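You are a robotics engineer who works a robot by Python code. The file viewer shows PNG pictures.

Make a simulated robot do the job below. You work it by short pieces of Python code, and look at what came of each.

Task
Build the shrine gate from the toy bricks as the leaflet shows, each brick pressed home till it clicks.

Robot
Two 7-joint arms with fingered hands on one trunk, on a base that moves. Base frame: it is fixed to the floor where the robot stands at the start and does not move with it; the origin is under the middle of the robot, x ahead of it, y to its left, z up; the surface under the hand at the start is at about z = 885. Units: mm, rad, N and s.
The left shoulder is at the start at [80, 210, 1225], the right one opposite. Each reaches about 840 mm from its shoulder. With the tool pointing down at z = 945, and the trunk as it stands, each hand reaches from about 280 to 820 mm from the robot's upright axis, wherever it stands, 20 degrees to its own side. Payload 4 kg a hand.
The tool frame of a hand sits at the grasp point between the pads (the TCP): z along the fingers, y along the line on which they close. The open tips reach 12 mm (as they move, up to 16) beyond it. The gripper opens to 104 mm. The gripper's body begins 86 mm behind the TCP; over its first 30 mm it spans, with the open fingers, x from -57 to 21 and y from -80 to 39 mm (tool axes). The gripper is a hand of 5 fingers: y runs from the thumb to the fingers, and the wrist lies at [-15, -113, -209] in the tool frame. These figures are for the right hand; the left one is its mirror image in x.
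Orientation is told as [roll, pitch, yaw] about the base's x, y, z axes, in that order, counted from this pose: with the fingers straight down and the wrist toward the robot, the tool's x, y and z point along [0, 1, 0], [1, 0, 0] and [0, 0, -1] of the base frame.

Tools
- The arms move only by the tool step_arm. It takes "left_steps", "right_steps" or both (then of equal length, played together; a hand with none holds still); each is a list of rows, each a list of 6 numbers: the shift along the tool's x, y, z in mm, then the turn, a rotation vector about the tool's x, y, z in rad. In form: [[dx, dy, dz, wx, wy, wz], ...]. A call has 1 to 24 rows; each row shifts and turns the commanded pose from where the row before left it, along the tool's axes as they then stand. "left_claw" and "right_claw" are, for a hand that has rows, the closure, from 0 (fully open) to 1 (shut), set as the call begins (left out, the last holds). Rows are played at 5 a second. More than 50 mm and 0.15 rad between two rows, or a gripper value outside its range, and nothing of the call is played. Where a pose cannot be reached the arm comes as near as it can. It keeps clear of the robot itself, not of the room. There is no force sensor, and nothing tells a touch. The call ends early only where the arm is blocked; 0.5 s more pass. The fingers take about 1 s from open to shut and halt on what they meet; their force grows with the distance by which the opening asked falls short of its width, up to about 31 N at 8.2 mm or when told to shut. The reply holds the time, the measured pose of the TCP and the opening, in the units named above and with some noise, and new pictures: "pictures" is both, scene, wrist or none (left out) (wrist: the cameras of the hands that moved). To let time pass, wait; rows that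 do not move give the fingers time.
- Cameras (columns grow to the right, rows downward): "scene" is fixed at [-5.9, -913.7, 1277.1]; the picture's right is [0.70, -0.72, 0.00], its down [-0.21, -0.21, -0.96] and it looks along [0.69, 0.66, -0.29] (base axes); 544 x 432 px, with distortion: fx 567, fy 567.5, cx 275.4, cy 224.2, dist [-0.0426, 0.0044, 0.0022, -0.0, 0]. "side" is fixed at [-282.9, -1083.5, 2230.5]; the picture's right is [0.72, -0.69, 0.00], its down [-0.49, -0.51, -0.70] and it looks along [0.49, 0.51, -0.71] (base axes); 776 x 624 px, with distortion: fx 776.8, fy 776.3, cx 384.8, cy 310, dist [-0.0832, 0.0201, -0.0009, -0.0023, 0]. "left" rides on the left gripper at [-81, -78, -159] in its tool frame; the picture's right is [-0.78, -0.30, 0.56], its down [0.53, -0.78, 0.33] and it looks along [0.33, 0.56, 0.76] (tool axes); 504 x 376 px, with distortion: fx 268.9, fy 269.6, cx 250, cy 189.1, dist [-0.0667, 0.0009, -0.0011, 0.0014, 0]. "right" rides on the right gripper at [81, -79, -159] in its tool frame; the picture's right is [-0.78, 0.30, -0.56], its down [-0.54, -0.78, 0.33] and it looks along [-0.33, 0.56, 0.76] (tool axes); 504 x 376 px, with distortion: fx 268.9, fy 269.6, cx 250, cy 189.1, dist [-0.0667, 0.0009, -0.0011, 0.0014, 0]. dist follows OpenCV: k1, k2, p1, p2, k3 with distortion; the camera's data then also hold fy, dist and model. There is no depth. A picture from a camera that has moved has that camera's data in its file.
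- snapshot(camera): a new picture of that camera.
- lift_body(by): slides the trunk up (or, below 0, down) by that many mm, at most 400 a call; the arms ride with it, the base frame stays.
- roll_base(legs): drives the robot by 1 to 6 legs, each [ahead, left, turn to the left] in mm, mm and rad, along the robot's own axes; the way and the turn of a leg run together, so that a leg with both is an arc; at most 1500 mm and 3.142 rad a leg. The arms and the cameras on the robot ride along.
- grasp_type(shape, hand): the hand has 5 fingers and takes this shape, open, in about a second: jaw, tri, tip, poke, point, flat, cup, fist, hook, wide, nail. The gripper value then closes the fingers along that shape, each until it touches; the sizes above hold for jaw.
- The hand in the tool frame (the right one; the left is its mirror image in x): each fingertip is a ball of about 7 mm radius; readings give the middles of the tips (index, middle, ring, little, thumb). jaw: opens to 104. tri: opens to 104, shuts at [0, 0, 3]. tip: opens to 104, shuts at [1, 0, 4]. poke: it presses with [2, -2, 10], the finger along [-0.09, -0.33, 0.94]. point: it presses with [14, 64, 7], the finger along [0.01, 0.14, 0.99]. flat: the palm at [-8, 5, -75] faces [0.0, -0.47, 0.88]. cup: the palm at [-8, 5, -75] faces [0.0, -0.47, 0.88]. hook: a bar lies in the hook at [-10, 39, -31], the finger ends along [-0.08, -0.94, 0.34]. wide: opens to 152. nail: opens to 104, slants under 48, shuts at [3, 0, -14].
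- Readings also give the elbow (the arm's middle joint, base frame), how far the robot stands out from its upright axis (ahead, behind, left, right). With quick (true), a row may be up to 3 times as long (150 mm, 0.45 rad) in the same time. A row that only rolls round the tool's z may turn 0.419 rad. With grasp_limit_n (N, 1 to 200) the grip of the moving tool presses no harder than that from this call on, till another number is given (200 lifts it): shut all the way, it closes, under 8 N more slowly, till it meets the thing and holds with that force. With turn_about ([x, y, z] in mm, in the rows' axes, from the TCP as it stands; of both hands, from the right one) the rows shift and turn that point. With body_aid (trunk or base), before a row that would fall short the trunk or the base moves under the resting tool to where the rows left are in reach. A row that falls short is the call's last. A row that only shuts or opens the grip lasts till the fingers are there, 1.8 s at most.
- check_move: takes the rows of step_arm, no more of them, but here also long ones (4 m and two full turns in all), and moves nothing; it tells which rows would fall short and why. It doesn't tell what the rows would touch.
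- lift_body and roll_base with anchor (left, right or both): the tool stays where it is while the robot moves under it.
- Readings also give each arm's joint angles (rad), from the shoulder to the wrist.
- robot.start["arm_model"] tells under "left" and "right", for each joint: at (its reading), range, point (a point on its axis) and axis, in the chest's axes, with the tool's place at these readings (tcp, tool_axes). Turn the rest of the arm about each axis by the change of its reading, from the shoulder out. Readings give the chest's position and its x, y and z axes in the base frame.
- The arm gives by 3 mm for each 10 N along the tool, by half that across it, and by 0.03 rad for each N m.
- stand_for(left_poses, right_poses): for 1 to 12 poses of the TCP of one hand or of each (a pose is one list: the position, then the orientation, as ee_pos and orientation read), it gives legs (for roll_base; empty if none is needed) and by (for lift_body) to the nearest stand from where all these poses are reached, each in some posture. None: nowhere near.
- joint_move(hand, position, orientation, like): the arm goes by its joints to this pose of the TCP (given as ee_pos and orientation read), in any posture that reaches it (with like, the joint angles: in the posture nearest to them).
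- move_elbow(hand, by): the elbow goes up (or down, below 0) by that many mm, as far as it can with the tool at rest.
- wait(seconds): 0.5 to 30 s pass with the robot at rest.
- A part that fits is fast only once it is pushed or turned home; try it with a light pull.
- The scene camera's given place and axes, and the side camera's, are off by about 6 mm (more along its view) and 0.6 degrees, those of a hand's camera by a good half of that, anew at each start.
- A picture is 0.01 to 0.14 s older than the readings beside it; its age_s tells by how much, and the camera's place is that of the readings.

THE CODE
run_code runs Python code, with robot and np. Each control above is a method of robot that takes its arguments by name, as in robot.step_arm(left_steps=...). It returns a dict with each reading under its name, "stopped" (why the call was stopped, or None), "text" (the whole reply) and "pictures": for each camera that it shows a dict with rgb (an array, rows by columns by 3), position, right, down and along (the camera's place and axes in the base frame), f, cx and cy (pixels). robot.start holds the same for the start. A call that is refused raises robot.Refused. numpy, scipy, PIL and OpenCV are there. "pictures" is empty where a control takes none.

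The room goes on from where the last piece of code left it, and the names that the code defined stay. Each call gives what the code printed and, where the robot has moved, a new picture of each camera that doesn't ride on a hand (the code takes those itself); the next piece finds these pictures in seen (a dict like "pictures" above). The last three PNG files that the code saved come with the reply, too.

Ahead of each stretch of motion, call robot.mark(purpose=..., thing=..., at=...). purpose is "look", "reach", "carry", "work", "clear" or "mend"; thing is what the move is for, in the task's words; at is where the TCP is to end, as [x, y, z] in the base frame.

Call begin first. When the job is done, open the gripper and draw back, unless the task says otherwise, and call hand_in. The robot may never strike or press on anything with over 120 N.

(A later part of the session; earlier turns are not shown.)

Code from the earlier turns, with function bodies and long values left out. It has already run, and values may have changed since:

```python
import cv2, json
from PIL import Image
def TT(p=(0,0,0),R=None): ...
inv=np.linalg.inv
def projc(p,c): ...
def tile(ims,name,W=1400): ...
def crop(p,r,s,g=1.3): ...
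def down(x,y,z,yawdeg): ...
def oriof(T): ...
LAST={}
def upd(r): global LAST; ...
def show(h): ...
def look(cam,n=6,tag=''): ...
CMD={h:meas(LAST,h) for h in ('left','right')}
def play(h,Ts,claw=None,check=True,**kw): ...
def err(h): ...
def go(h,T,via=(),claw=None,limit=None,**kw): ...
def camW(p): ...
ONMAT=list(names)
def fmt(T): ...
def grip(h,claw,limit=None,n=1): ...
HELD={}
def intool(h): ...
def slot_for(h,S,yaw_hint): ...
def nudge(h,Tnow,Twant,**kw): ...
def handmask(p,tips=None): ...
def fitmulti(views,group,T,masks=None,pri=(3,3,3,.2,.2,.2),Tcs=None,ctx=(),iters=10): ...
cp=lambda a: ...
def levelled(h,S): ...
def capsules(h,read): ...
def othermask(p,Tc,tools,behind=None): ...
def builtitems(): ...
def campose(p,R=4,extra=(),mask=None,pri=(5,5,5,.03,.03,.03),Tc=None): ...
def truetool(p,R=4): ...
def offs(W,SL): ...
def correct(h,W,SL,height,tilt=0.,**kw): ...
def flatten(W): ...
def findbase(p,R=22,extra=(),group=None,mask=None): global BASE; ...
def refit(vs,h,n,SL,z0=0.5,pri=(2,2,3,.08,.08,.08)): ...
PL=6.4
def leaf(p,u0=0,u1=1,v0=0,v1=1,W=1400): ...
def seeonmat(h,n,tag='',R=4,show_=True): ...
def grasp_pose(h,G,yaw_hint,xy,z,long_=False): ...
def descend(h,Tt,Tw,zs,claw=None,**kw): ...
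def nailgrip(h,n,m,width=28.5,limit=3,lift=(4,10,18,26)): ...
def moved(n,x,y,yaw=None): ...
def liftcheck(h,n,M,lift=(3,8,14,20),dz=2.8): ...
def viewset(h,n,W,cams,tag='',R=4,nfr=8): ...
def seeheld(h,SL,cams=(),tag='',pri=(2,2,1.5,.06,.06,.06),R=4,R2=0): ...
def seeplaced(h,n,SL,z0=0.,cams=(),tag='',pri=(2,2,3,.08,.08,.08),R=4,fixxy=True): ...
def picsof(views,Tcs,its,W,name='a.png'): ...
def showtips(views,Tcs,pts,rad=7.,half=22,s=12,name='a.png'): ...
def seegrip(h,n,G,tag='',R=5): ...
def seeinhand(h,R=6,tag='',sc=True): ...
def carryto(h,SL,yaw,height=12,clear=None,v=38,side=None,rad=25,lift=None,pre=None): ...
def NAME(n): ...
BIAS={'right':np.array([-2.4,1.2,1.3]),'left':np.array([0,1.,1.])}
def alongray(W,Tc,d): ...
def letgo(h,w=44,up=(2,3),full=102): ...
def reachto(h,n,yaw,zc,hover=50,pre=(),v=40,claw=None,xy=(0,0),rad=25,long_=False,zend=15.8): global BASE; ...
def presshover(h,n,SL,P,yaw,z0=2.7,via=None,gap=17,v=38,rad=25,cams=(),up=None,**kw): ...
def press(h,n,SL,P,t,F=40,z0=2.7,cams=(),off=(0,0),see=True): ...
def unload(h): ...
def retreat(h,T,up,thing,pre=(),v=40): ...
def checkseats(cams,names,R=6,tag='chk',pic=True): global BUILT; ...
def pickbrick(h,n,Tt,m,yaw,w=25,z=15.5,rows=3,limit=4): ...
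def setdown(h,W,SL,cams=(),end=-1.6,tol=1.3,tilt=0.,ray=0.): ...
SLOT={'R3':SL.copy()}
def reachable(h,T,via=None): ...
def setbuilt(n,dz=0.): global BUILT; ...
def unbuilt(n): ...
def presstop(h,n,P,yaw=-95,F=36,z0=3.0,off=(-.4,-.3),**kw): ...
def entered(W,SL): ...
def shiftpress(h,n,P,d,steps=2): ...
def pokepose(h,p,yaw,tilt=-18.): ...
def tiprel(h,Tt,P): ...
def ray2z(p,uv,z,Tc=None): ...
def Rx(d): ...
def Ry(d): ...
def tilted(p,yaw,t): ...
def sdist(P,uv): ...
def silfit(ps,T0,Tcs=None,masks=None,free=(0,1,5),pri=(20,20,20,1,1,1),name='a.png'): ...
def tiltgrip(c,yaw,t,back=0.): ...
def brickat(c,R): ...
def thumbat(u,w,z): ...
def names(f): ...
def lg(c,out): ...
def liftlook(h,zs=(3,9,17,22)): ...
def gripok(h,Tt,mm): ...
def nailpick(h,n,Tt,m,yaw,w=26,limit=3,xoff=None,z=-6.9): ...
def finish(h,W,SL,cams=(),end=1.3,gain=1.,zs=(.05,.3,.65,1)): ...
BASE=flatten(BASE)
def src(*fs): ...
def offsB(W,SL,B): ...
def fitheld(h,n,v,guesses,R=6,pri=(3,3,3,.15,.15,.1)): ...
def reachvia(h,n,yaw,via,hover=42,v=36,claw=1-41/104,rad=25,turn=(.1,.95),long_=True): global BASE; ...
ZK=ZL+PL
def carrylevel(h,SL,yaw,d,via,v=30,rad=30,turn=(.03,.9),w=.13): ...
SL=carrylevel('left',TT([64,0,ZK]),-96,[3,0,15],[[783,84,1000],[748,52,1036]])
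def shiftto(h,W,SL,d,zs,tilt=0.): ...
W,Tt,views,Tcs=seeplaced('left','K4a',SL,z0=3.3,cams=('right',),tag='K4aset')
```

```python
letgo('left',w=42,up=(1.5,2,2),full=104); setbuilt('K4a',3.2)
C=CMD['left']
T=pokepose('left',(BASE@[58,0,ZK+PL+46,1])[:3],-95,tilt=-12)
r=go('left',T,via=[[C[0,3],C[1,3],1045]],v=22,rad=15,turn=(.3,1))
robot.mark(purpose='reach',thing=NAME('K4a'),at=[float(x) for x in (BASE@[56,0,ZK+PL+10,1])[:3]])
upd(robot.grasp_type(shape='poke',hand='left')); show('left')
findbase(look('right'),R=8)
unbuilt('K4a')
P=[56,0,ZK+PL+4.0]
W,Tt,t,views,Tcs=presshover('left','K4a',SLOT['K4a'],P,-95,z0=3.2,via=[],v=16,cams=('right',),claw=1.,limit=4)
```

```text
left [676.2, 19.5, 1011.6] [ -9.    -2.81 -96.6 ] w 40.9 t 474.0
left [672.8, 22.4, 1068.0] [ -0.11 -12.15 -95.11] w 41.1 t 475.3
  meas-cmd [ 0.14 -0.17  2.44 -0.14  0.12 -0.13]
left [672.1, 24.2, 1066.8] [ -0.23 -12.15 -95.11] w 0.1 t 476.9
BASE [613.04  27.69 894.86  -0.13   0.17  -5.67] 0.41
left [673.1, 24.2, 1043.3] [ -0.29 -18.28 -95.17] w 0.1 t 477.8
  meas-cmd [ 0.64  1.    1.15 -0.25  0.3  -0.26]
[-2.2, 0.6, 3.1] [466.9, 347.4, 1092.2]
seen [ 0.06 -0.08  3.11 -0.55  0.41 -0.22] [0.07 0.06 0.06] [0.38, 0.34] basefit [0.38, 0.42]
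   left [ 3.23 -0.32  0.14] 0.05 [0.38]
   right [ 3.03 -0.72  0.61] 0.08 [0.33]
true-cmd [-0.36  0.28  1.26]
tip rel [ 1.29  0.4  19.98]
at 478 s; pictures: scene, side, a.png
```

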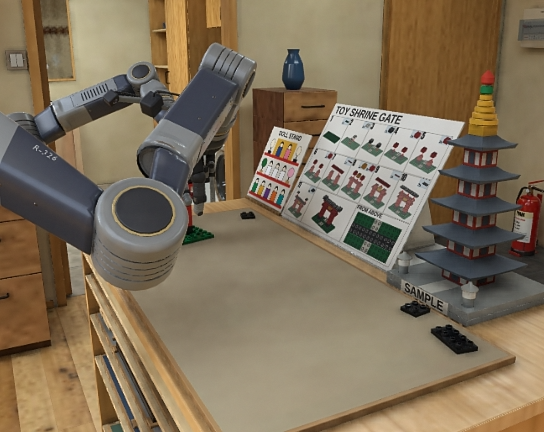

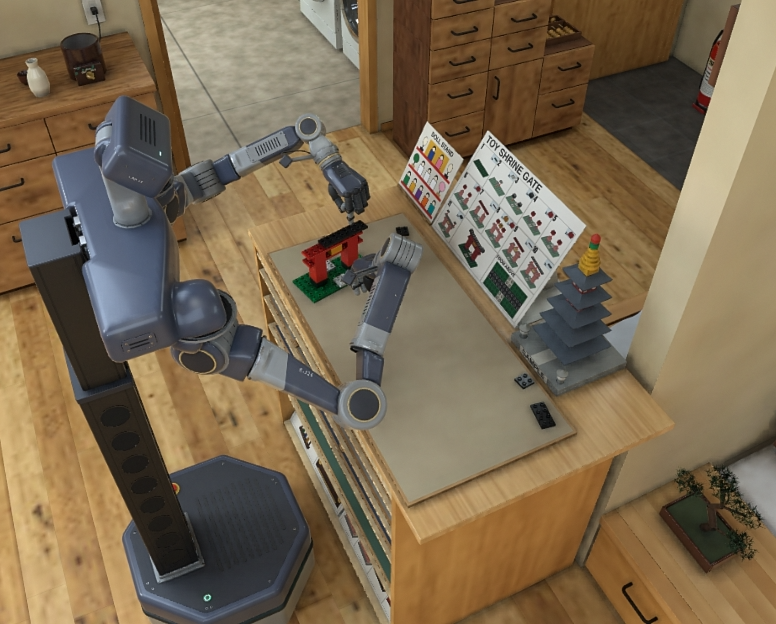

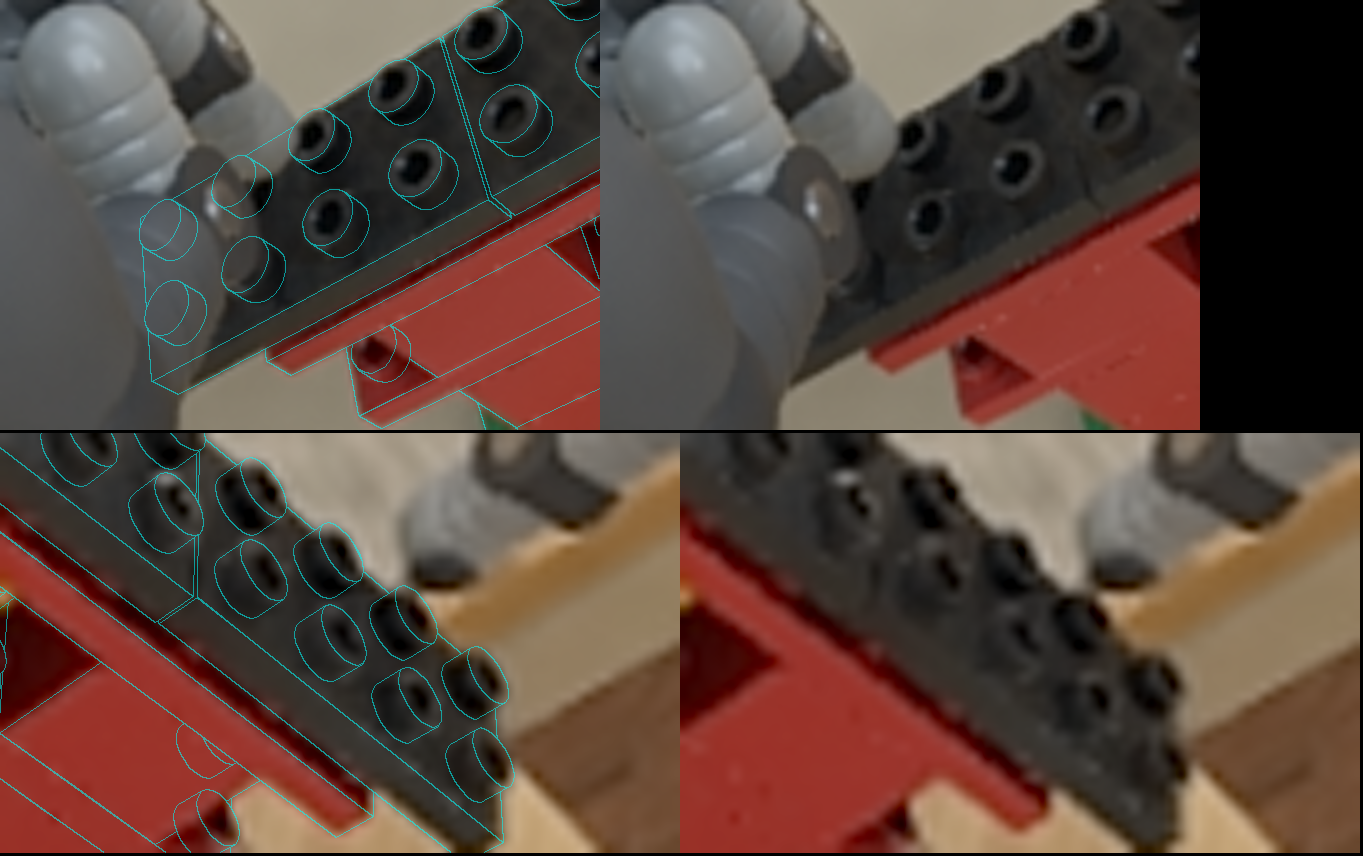

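```python
W,Tt,t,views,Tcs=press('left','K4a',SLOT['K4a'],P,t,F=49,z0=3.2,off=(0.2,1.0),cams=('right',))
```

```text
left [670.1, 22.6, 1026.3] [  0.23 -18.91 -95.23] w 0.1 t 480.2
  meas-cmd [-1.14  0.85 16.04 -0.92 -0.14 -0.15]
seen [-0.13 -0.01 -0.06  1.1  -0.42 -0.08] [0.11 0.09 0.08] [0.51, 0.38] basefit [0.39, 0.42]
   left [-0.03  1.47 -0.64] 0.09 [0.52]
   right [-0.1  -0.07  0.07] 0.1 [0.36]
true-cmd [-1.67 -0.32 15.64]
tip rel [-0.99 -1.92  2.46]
at 480 s; pictures: scene, side, a.png
```

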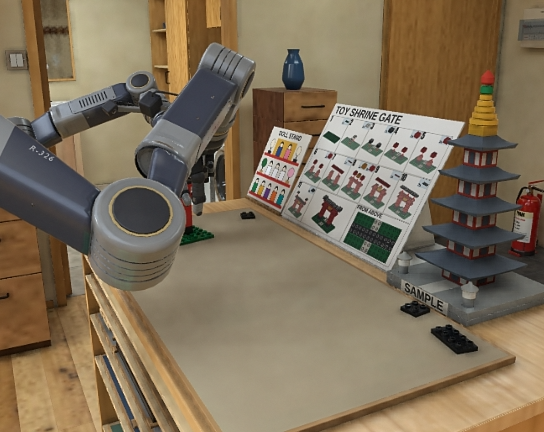

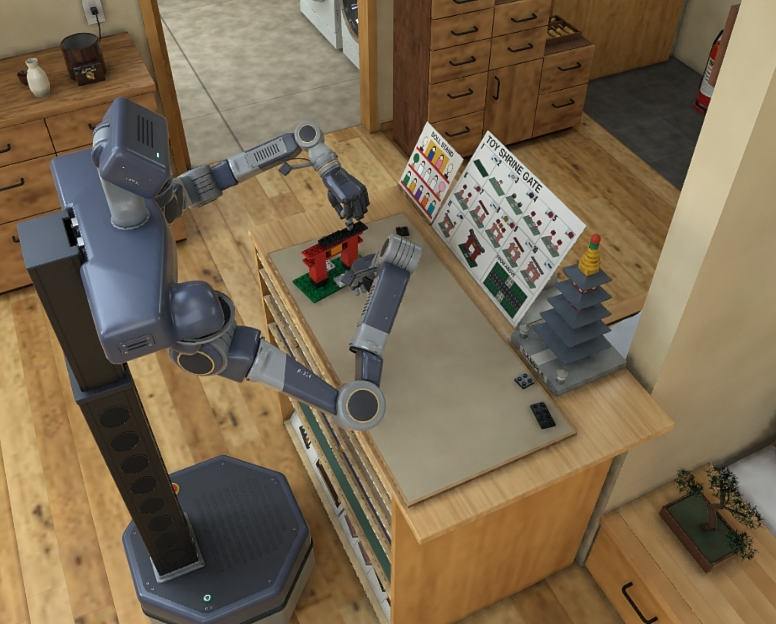

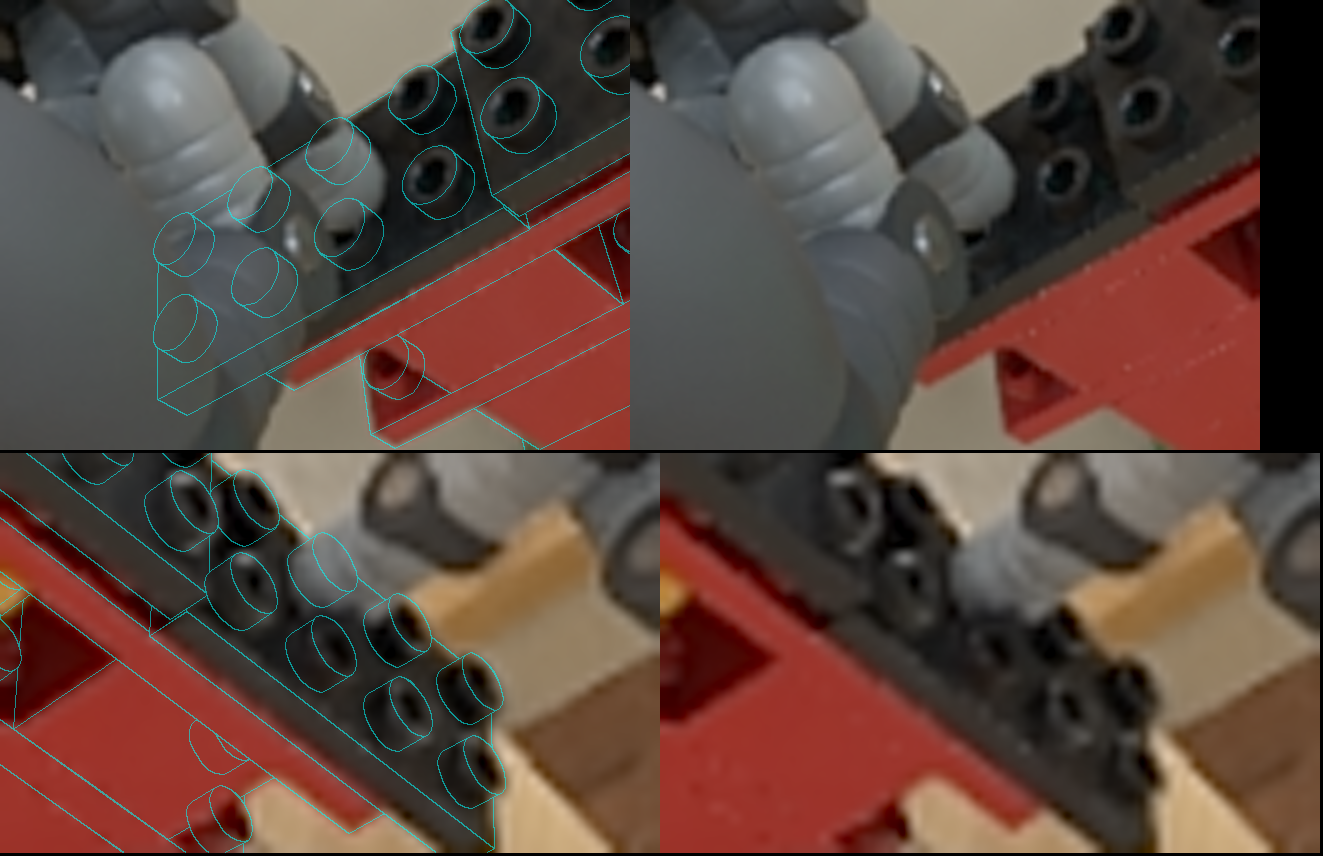

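```python
setbuilt('K4a'); play('left',unload('left'),check=False)
unbuilt('K4b'); P=[0,0,ZK+PL]
W,Tt,t,views,Tcs=presshover('left','K4b',SLOT['K4b'],P,-95,z0=3.3,up=1044,v=26,rad=15,cams=('right',))
o=offs(W,SLOT['K4b'])
if np.hypot(*t[:2])<4.5 and 13<t[2]<28 and np.hypot(o[0],o[1])<1.5 and o[2]<4.3:
    W,Tt,t,views,Tcs=press('left','K4b',SLOT['K4b'],P,t,F=53,z0=3.3,off=(0.3,1.6),cams=('right',))
```

```text
left [617.8, 29.0, 1039.3] [ -0.11 -18.22 -95.11] w 0.1 t 483.5
  meas-cmd [ 1.06  0.27  1.05 -0.21  0.13 -0.15]
[-3.0, 0.0, 3.0] [433.7, 371.1, 1070.7]
seen [ 0.31  0.05  3.36 -0.01 -0.24  0.2 ] [0.06 0.06 0.05] [0.37, 0.36] basefit [0.38, 0.41]
   left [ 3.38 -0.22 -0.03] 0.05 [0.38]
   right [3.49 0.07 0.26] 0.08 [0.36]
true-cmd [-1.27 -1.74  0.94]
tip rel [ 0.62 -1.75 19.76]
left [616.9, 31.4, 1024.7] [  0.23 -19.54 -95.  ] w 0.1 t 485.8
  meas-cmd [ 0.35  1.63 19.63 -1.55 -0.08  0.08]
seen [ 0.28 -0.15 -0.02  0.78 -0.42  0.08] [0.07 0.06 0.04] [0.43, 0.35] basefit [0.38, 0.39]
   left [ 0.16  1.43 -0.28] 0.07 [0.43]
   right [-0.1  -0.3   0.07] 0.08 [0.34]
true-cmd [-2.04 -0.55 20.14]
tip rel [-0.54  0.31  5.8 ]
at 486 s; pictures: scene, side, a.png
```

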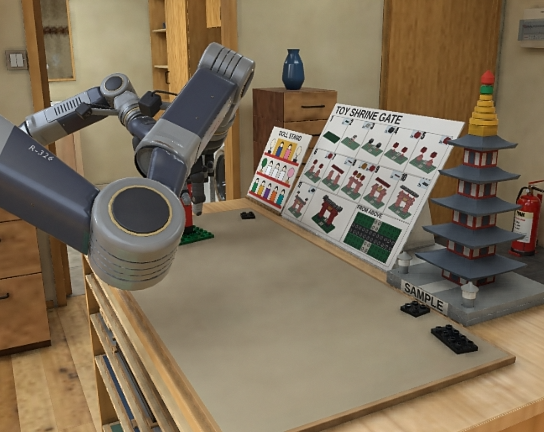

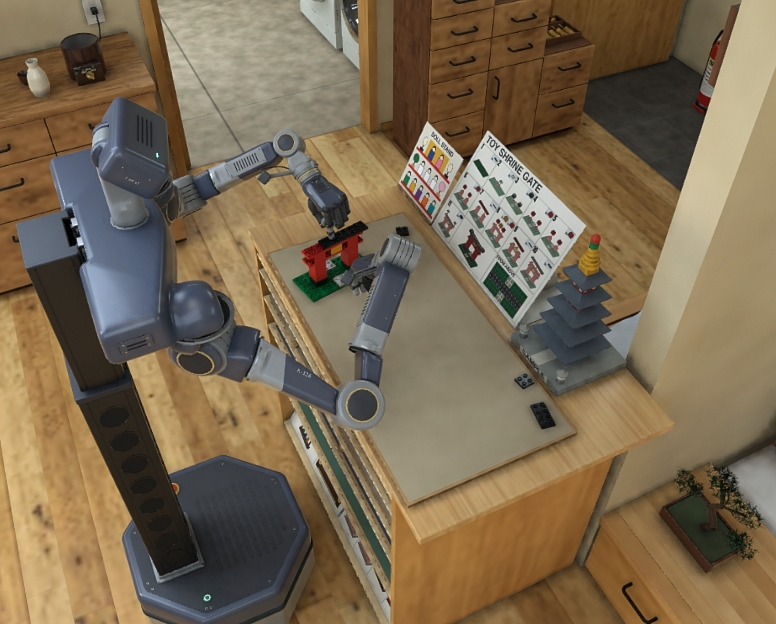

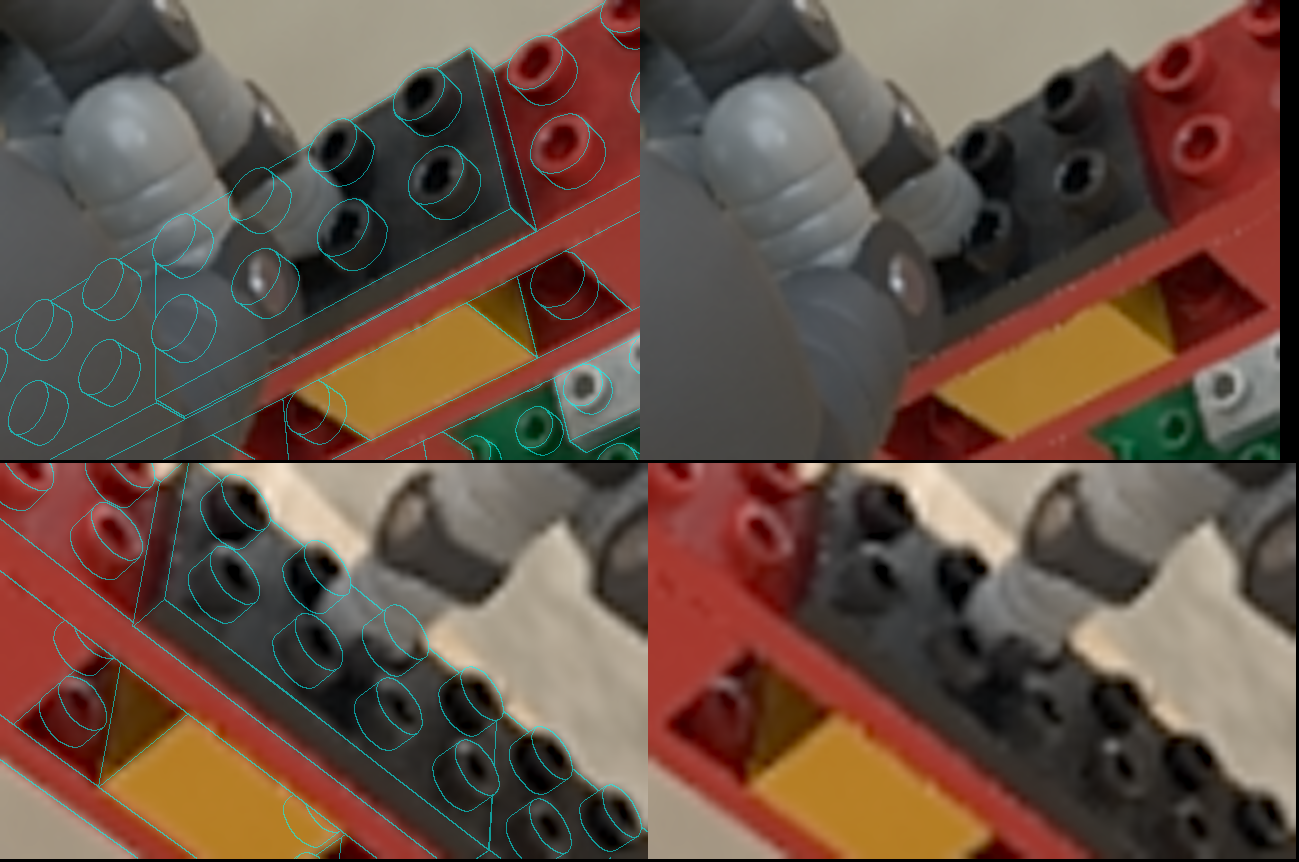

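```python
setbuilt('K4b')
s=look('scene',10); d=look('side',10)
def grid(im,roi,sc,step=10):
    im=im.copy()
    for x in range((roi[0]//step+1)*step,roi[2],step):
        X=int((x-roi[0]+.5)*sc); cv2.line(im,(X,0),(X,8),(255,255,0),1)
        if x%20==0: cv2.putText(im,str(x),(X-14,22),0,.45,(0,255,255),1)
    for y in range((roi[1]//step+1)*step,roi[3],step):
        Y=int((y-roi[1]+.5)*sc); cv2.line(im,(0,Y),(8,Y),(255,255,0),1)
        if y%20==0: cv2.putText(im,str(y),(10,Y+5),0,.45,(0,255,255),1)
    return im
r1=[370,180,544,370]; r2=[490,270,640,440]
Image.fromarray(grid(crop(s,r1,6),r1,6)).save('a.png'); Image.fromarray(grid(crop(d,r2,7),r2,7)).save('b.png')
```

```text
at 486 s; pictures: a.png, b.png
```

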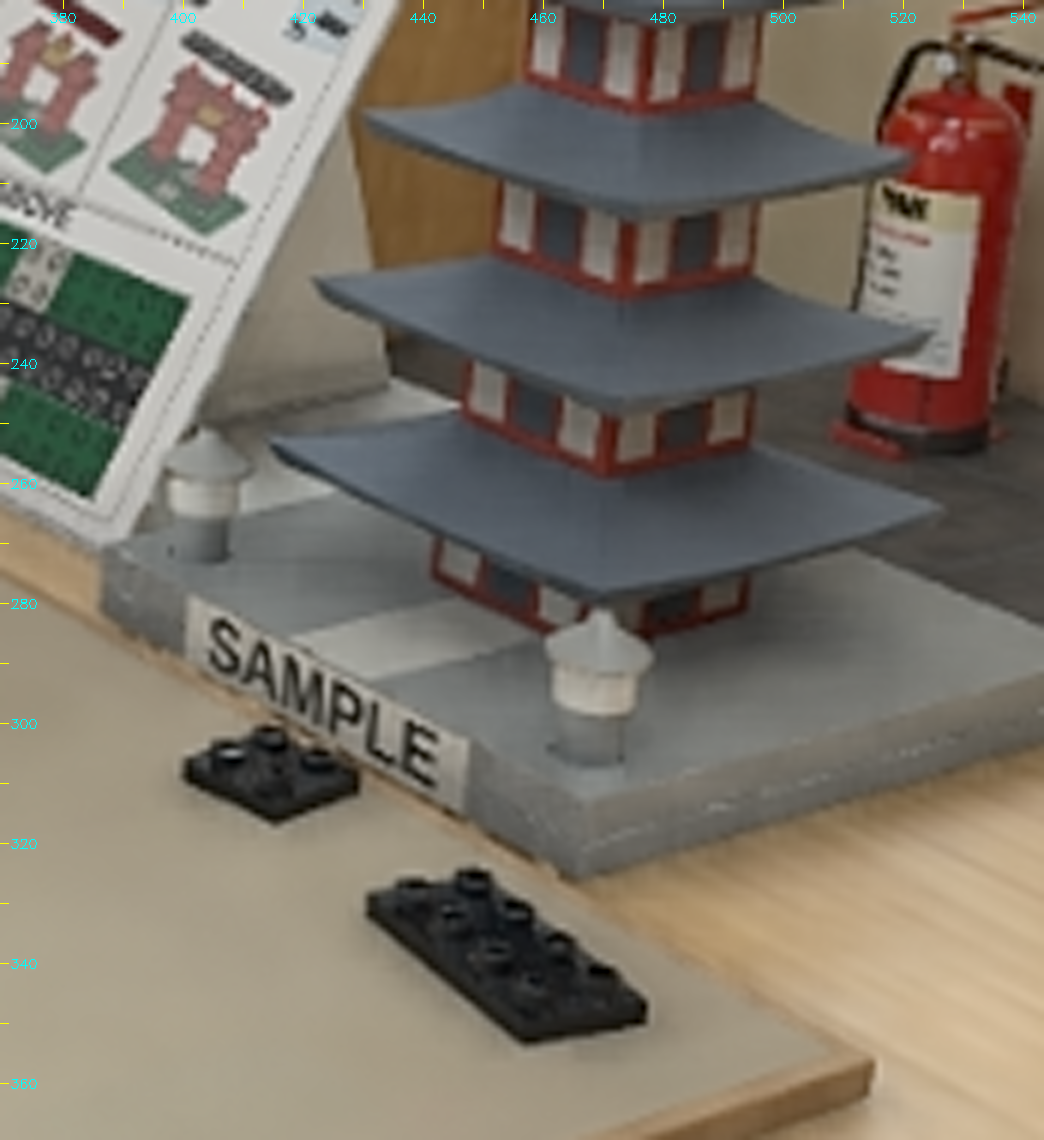

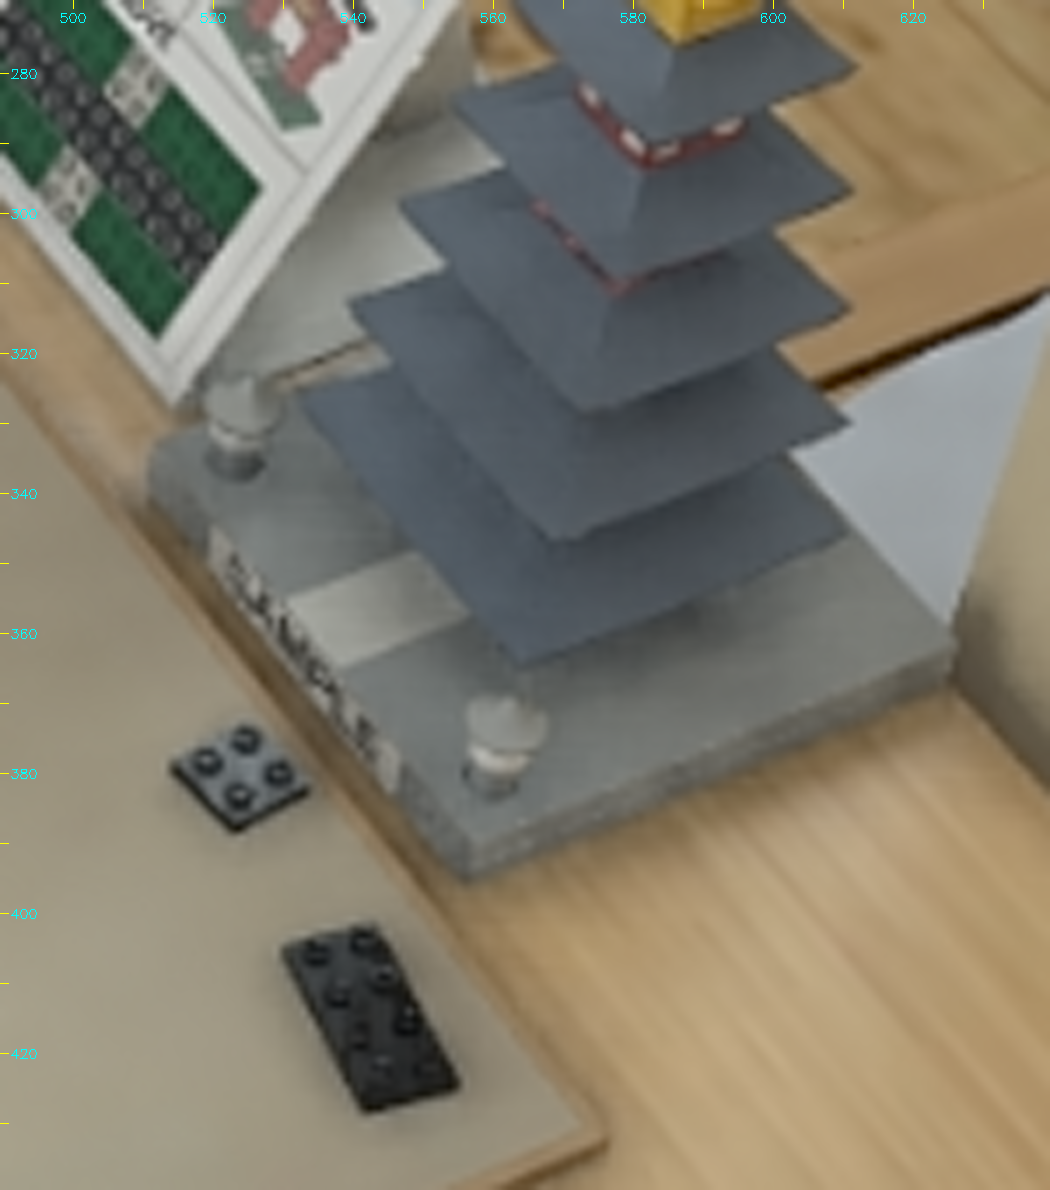

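```python
from scipy.optimize import least_squares
def tri2(a,b):
    pa=np.array([r1[0]+a[0]/6-.5,r1[1]+a[1]/6-.5]); pb=np.array([r2[0]+b[0]/7-.5,r2[1]+b[1]/7-.5])
    f=lambda X:np.r_[projc(s,(inv(camW(s))@np.r_[X,1])[:3])-pa,projc(d,(inv(camW(d))@np.r_[X,1])[:3])-pb]
    r=least_squares(f,[750,-550,920]); return r.x.round(0),round(float(np.abs(r.fun).max()),1)
for k,a,b in [('plinth top front right',(582,800),(472,845)),('plinth foot front right',(582,878),(470,882)),('plinth top front left',(103,560),(148,462)),('lantern R top',(603,612),(508,700)),('lantern L top',(207,428),(243,380)),('roof1 front right',(598,598),(522,664)),('roof1 front left',(272,442),(297,398)),('roof2 front right',(618,408),(562,540)),('roof2 front left',(314,280),(350,301)),('roof3 front right',(635,214),(585,408)),('roof3 front left',(363,117),(400,205)),('mat corner',(875,1064),(606,1138))]:
    print(k,*tri2(a,b))
```

```text
plinth top front right [ 711. -592.  908.] 0.1
plinth foot front right [ 716. -592.  885.] 0.1
plinth top front left [ 766. -417.  905.] 0.2
lantern R top [ 736. -581.  946.] 0.4
lantern L top [ 785. -437.  945.] 0.5
roof1 front right [ 754. -572.  941.] 0.2
roof1 front left [ 793. -453.  943.] 0.5
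roof2 front right [ 765. -568.  988.] 0.9
roof2 front left [ 797. -461.  992.] 0.2
roof3 front right [ 774. -562. 1036.] 0.1
roof3 front left [ 800. -471. 1040.] 0.1
mat corner [ 660. -686.  895.] 0.7
at 486 s; pictures: none, as the robot has not moved
```

```python
WAITL=down(630,235,1055,-95)
r=retreat('left',WAITL,1052,NAME('K4b'),v=36)
robot.mark(purpose='reach',thing=NAME('K4c'),at=[642.,-608.,888.])
upd(robot.grasp_type(shape='nail',hand='right')); show('right')
vs=checkseats(['right','left'],['K4a','K4b','L1'],R=8)
v,Tt,m=reachvia('right','K4c',-28,[[625,-560,990]],rad=60,turn=(0,.95),hover=42,v=40)
```

```text
left [629.6, 235.2, 1056.1] [ -0.29  -0.34 -95.  ] w 0.1 t 490.1
[397.1, 439.6, 1137.4]
right [526.1, -188.9, 1031.8] [ 0.11 -0.11 75.92] w 92.1 t 491.0
BASE [614.28  29.57 894.61  -0.15  -0.02  -6.99] 0.37
   right K4a [-0.01 -0.29 -0.14] 0.05 [0.32]
   right K4b [-0.13 -0.14  0.2 ] 0.06 [0.28]
   right L1 [ 0.14  0.24 -0.3 ] 0.1 [0.36]
   left K4a [-0.1   0.86  0.19] 0.04 [0.21]
   left K4b [-0.08  1.3  -0.15] 0.05 [0.24]
   left L1 [ 0.08  0.46 -0.18] 0.09 [0.33]
right [642.5, -607.0, 935.6] [ -0.29   0.06 -28.25] w 41.6 t 496.0
  meas-cmd [-2.02  2.33 -0.18 -0.23  0.19  0.07]
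[0.8, 27.1, -13.6] [0.7, -28.1, -14.7] [260.7, -449.0, 1112.4]
K4c [ 642.2  -608.27  895.05   -0.09    0.04   61.54] 0.42 in tool [  0.04  -0.08  43.55 179.73   0.25   0.23] true-cmd [-2.05  1.11  2.82] [('K4c', 1.4), ('K2b', 1.5)]
at 496 s; pictures: scene, side, a.png, b.png
```

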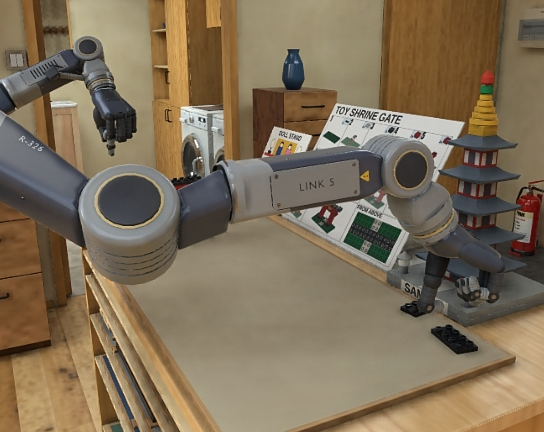

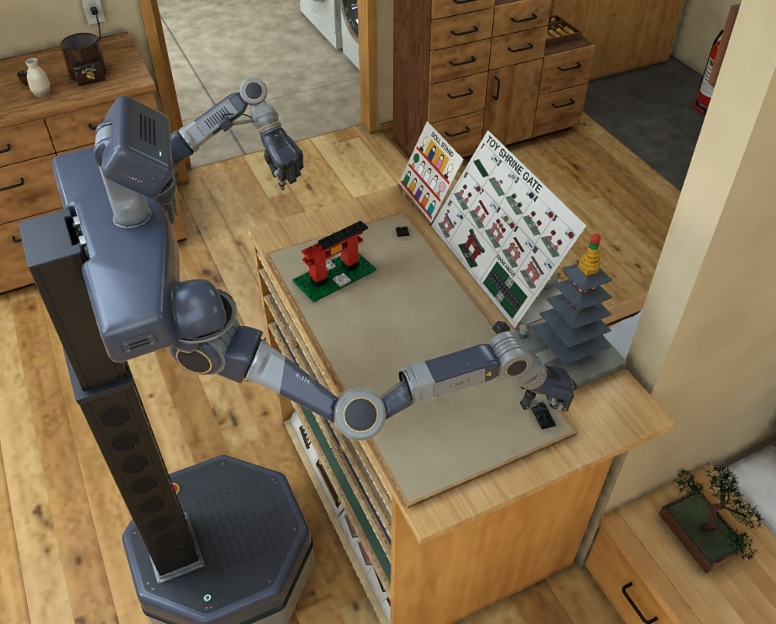

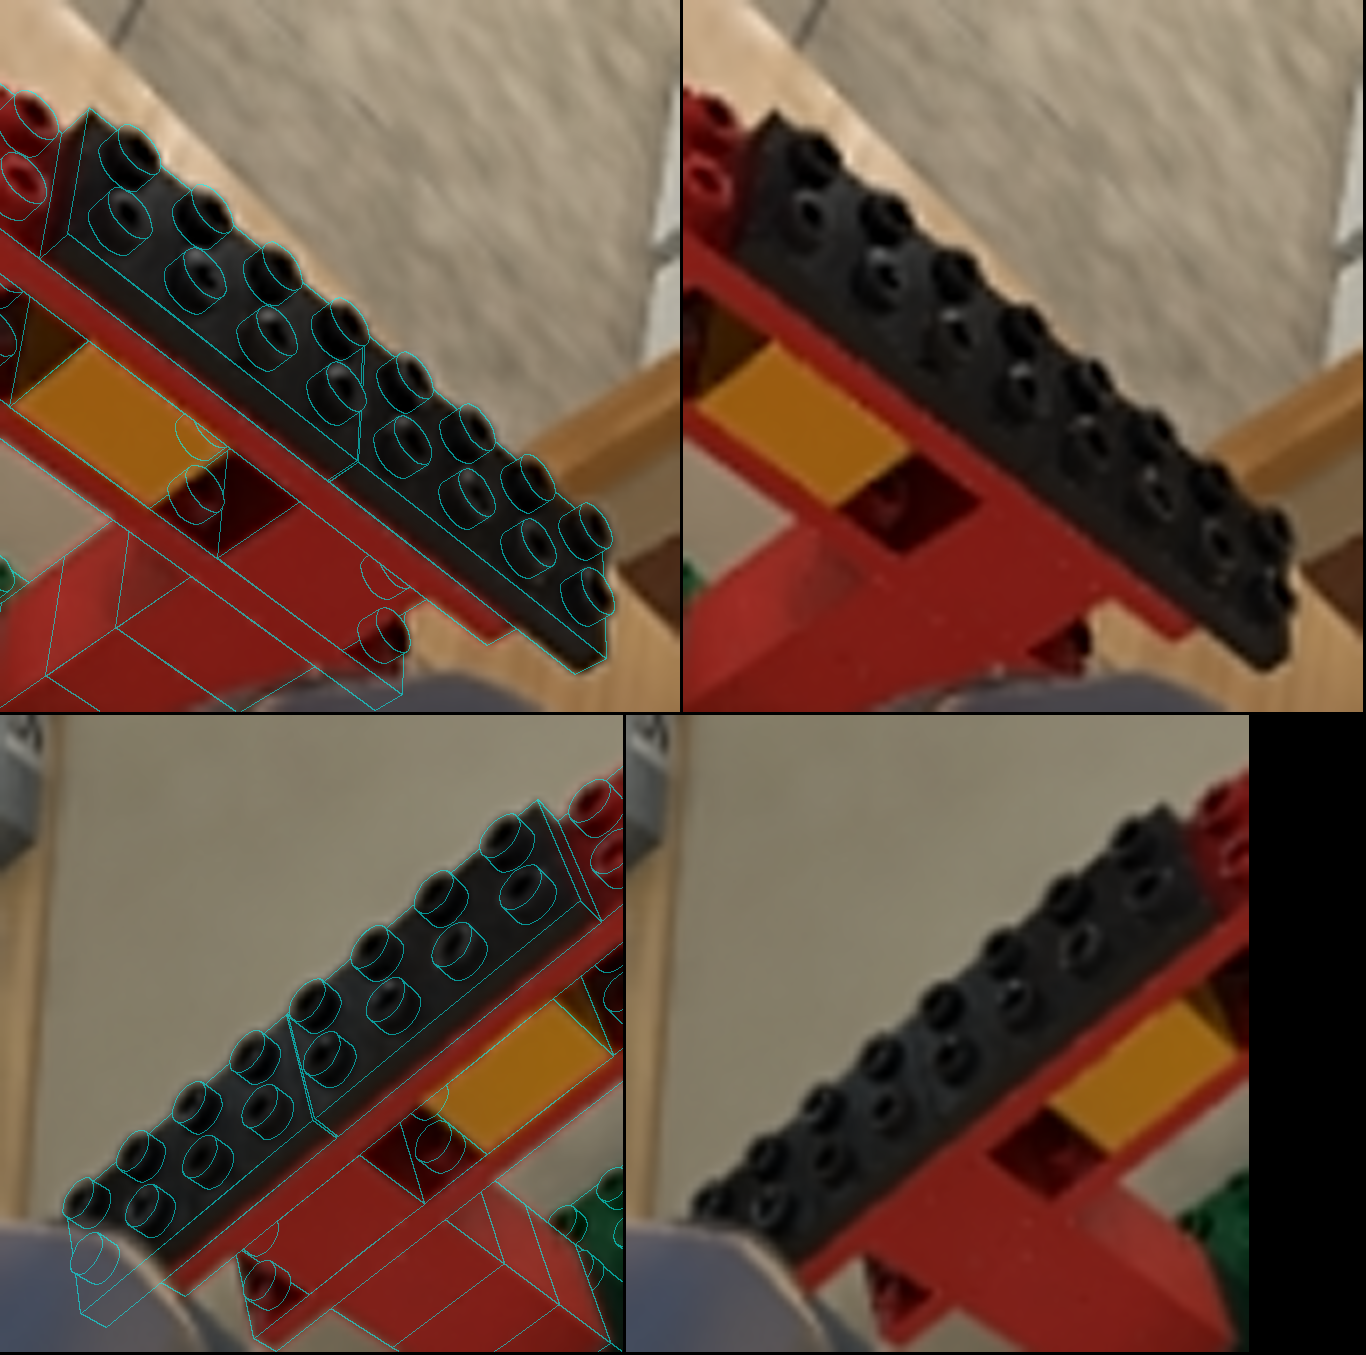

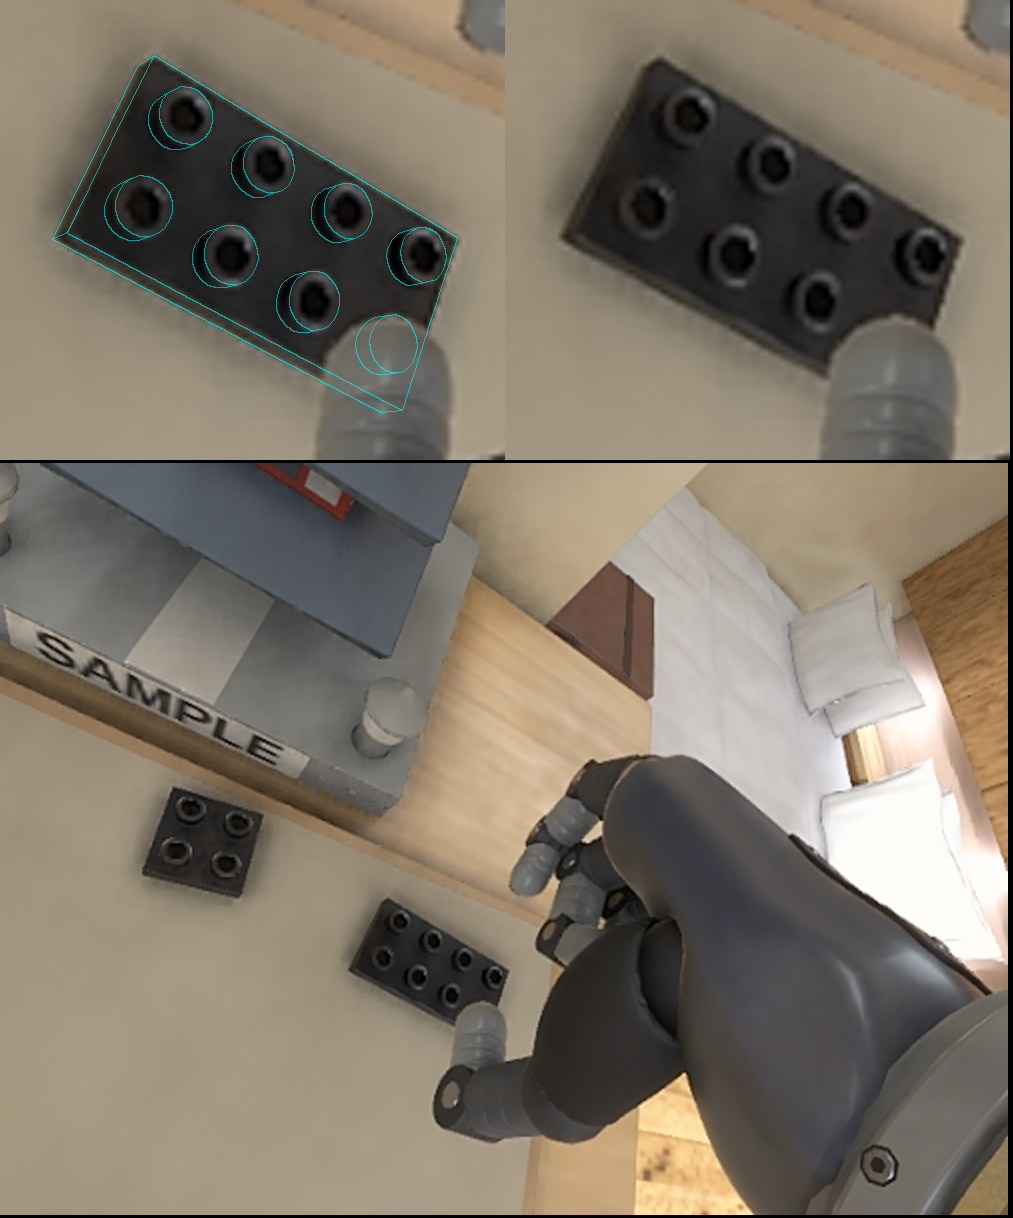

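```python
VK4C=v; s0=look('scene',12); d0=look('side',12); T0_=Tt.copy()
def toolgrid(p,Tt,roi,sc,x=1.5,ys=range(20,80,10),zs=range(-60,1,10),g=1.6):
    im=crop(p,roi,sc,g=g).copy(); Ti=inv(camW(p))@Tt
    for y in ys:
        for z in zs:
            q=projc(p,(Ti@[x,y,z,1])[:3]); c=(int((q[0]-roi[0]+.5)*sc),int((q[1]-roi[1]+.5)*sc)); cv2.circle(im,c,2,(0,255,255),-1)
            if z in(0,-30,-60): cv2.putText(im,'%d,%d'%(y,z),(c[0]+3,c[1]-3),0,.35,(255,255,0),1)
    return im
IMS=[toolgrid(s0,T0_,[455,250,520,315],12),toolgrid(v,T0_,[240,125,330,235],8)]
v,Tt,mm=nailpick('right','K4c',Tt,m,-28,xoff=0.8,z=-7.6)
q=fmt(inv(Tt)@mm['W']); print(q)
if 25<LAST['right_grip_width']<32 and abs(q[0]-1)<2.5:
    robot.mark(purpose='carry',thing=NAME('K4c'),at=[550.,37.,1012.])
    v,Tt,mm=liftcheck('right','K4c',HELD['right'][1],lift=(2,5,10,16,21),dz=1.5)
tile(IMS,'b.png')
```

```text
right [642.0, -609.7, 887.7] [  0.23  -0.17 -28.65] w 41.8 t 497.5
[0.8, 27.1, -13.6] [1.0, -28.7, -15.0] [-2.22  0.57  3.07 -0.04  0.04 -0.1 ]
right [643.4, -608.7, 886.2] [  0.29  -0.46 -28.59] w 29.7 t 499.0
  tips [[1.6, 20.8, -14.3], [-9.4, -2.8, -52.8]] [1.7, -21.9, -16.3] err [-0.82  1.57  1.57 -0.13 -0.24 -0.04]
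held [   0.57   -0.23   -6.36 -179.96   -0.55    0.06] 0.58 [0.15 0.15 0.24] moved [-0.19 -2.28 -0.51 -0.23  0.19 -0.15]
[   0.57   -0.23   -6.36 -179.96   -0.55    0.06]
right [643.0, -610.3, 905.8] [  0.17  -0.17 -28.65] w 28.4 t 500.4
[1.7, 21.3, -14.1] [1.4, -22.4, -15.8]
held [   0.35   -0.12   -4.5  -179.63   -1.44   -0.03] 0.57 [0.16 0.17 0.28]
at 500 s; pictures: scene, side, a.png, b.png
```

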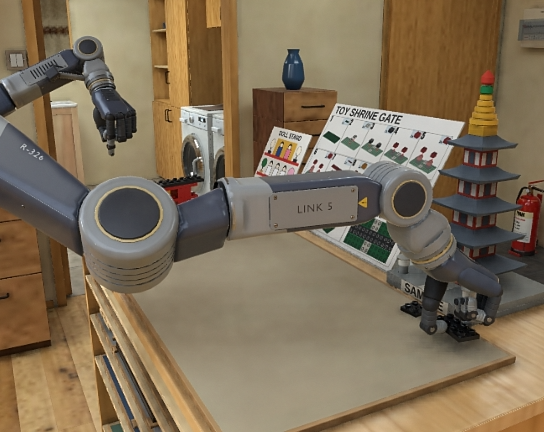

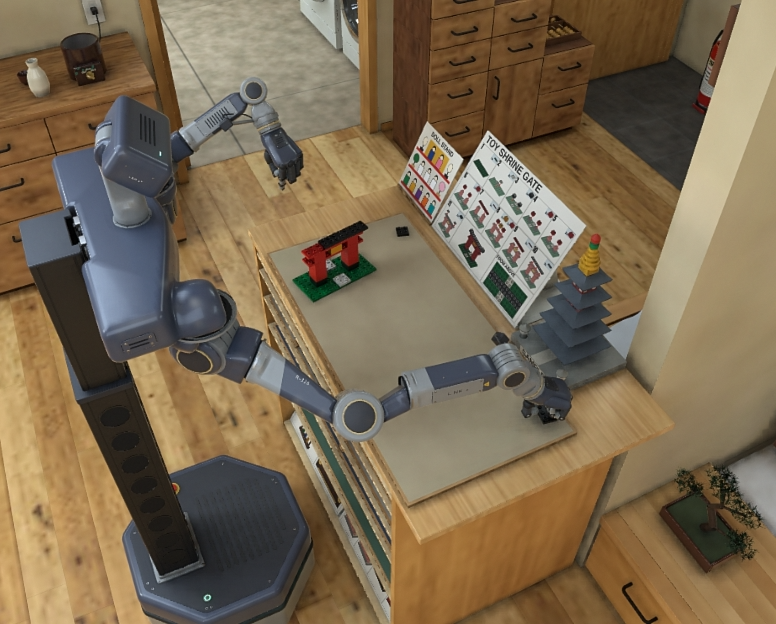

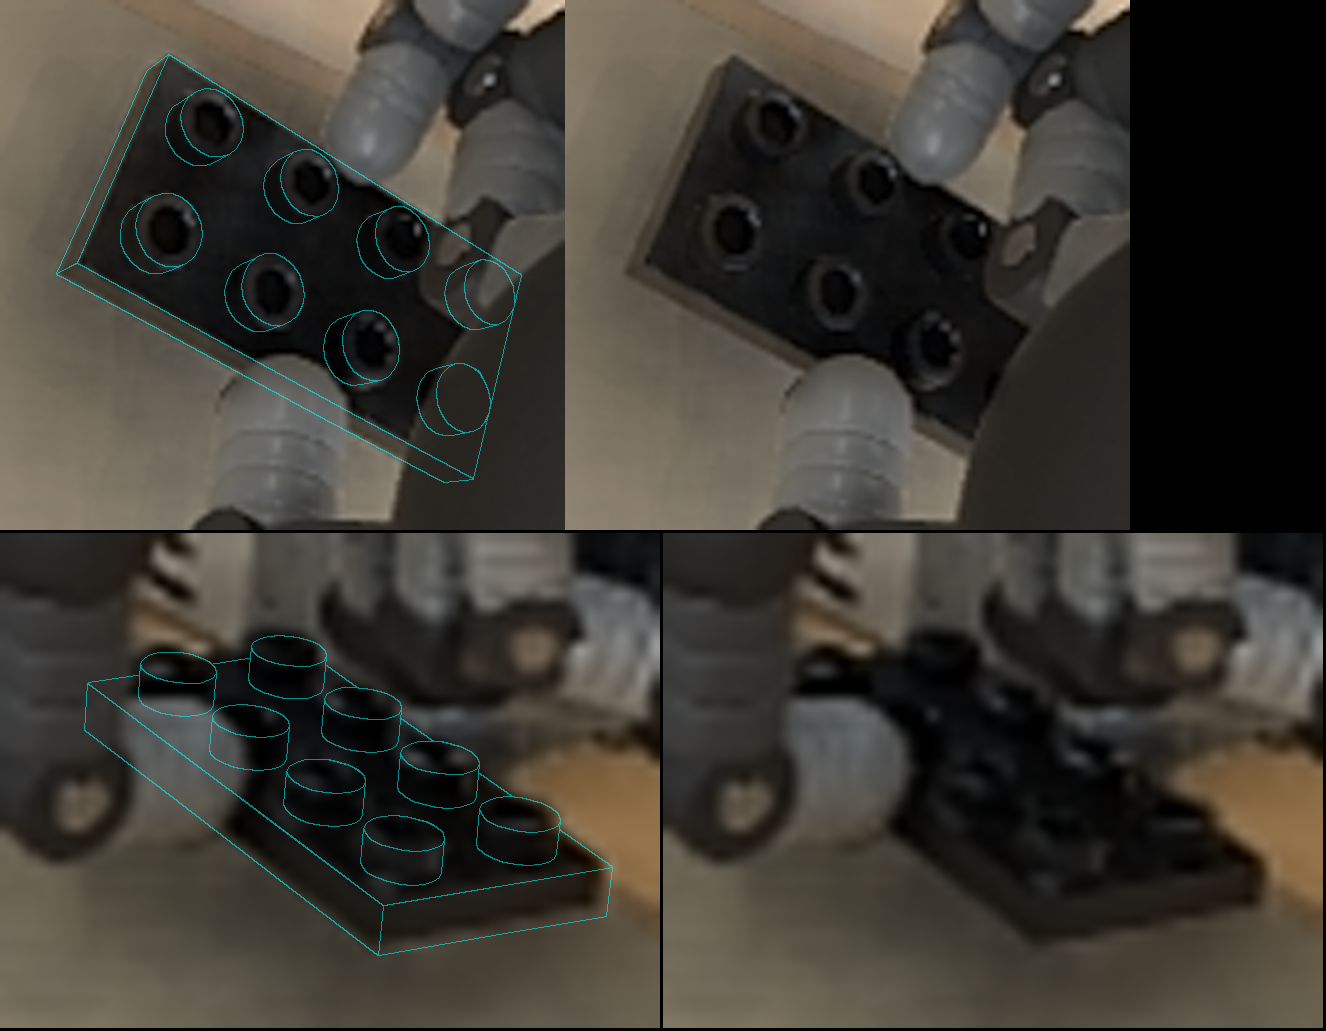

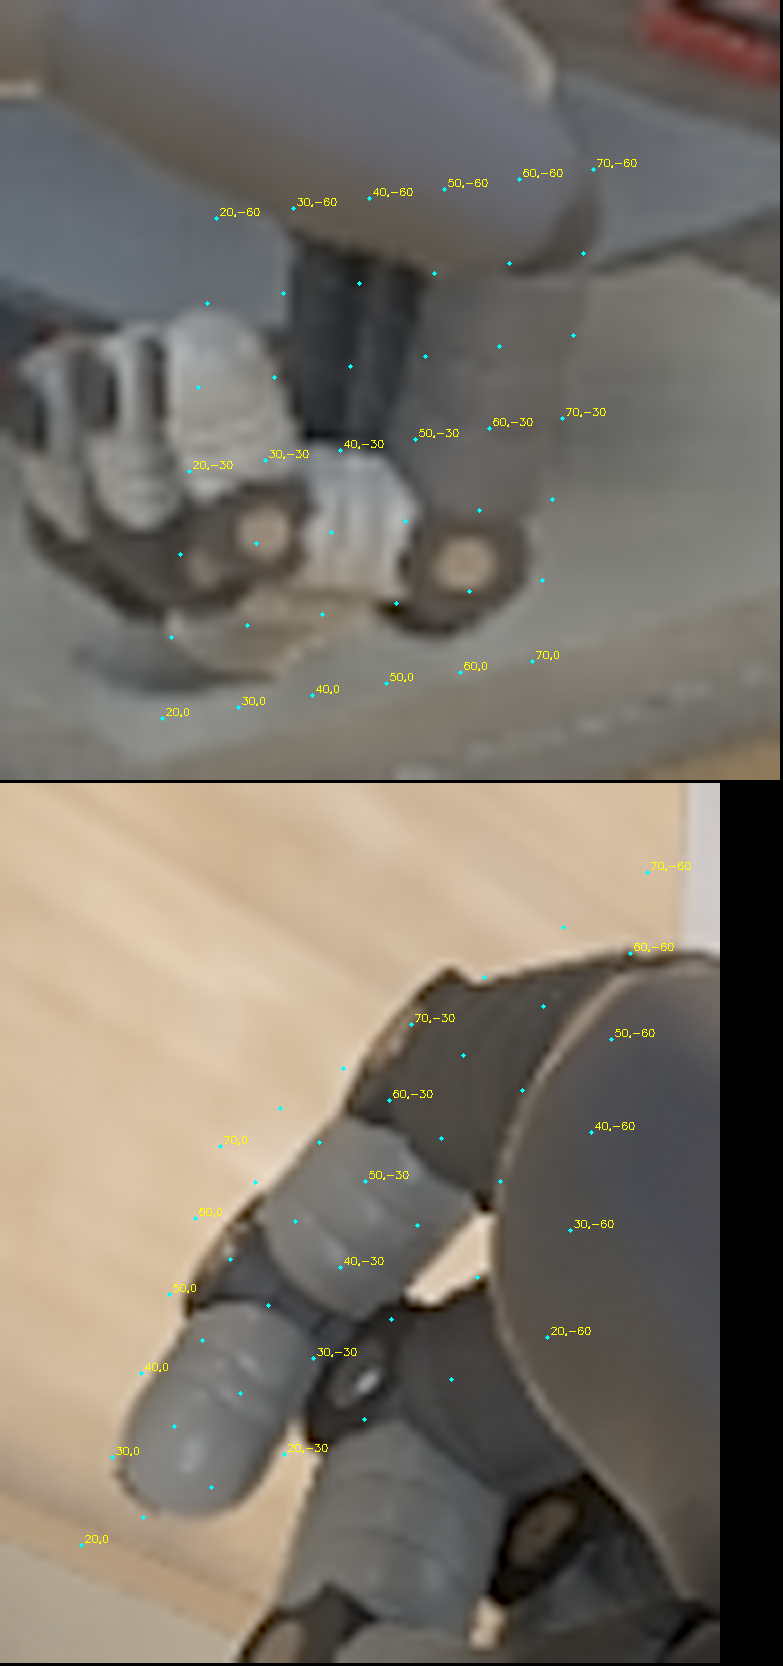

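```python
findbase(look('left'),R=6)
SL=carrylevel('right',TT([-64,0,ZK]),82,[-2.5,0,14],[[632,-570,922],[570,-230,928],[546,-82,1034]],v=38,rad=40,turn=(.02,.88))
W,Tt,views,Tcs=seeheld('right',SL,cams=('left',),tag='K4ch',R2=5,pri=(2,2,1.5,.1,.1,.06))
```

```text
BASE [613.7   27.37 896.06   0.09  -0.08  -6.77] 0.33
[ 550.3   34.1 1018.4] [ 1.4 -0.4 83.2]
right [549.1, 36.4, 1018.6] [ 1.32 -0.4  83.25] w 26.4 t 505.6
  meas-cmd [-1.21  2.28  0.16  0.02 -0.13  0.05]
[2.0, 19.1, -14.0] [1.4, -22.4, -15.8] [381.1, -304.2, 1117.2]
predicted [-2.98 -1.41 13.41  0.63 -0.31  0.32] basefit [0.64, 0.34]
seen [-2.77 -2.39 12.33 -3.54 -7.3  -0.58] [0.04 0.05 0.09] [0.4, 0.3] in tool [   0.12   -1.13   -3.45 -175.47   -8.45    0.75]
true-cmd [-3.01 -0.1   0.71]
at 506 s; pictures: scene, side, a.png
```

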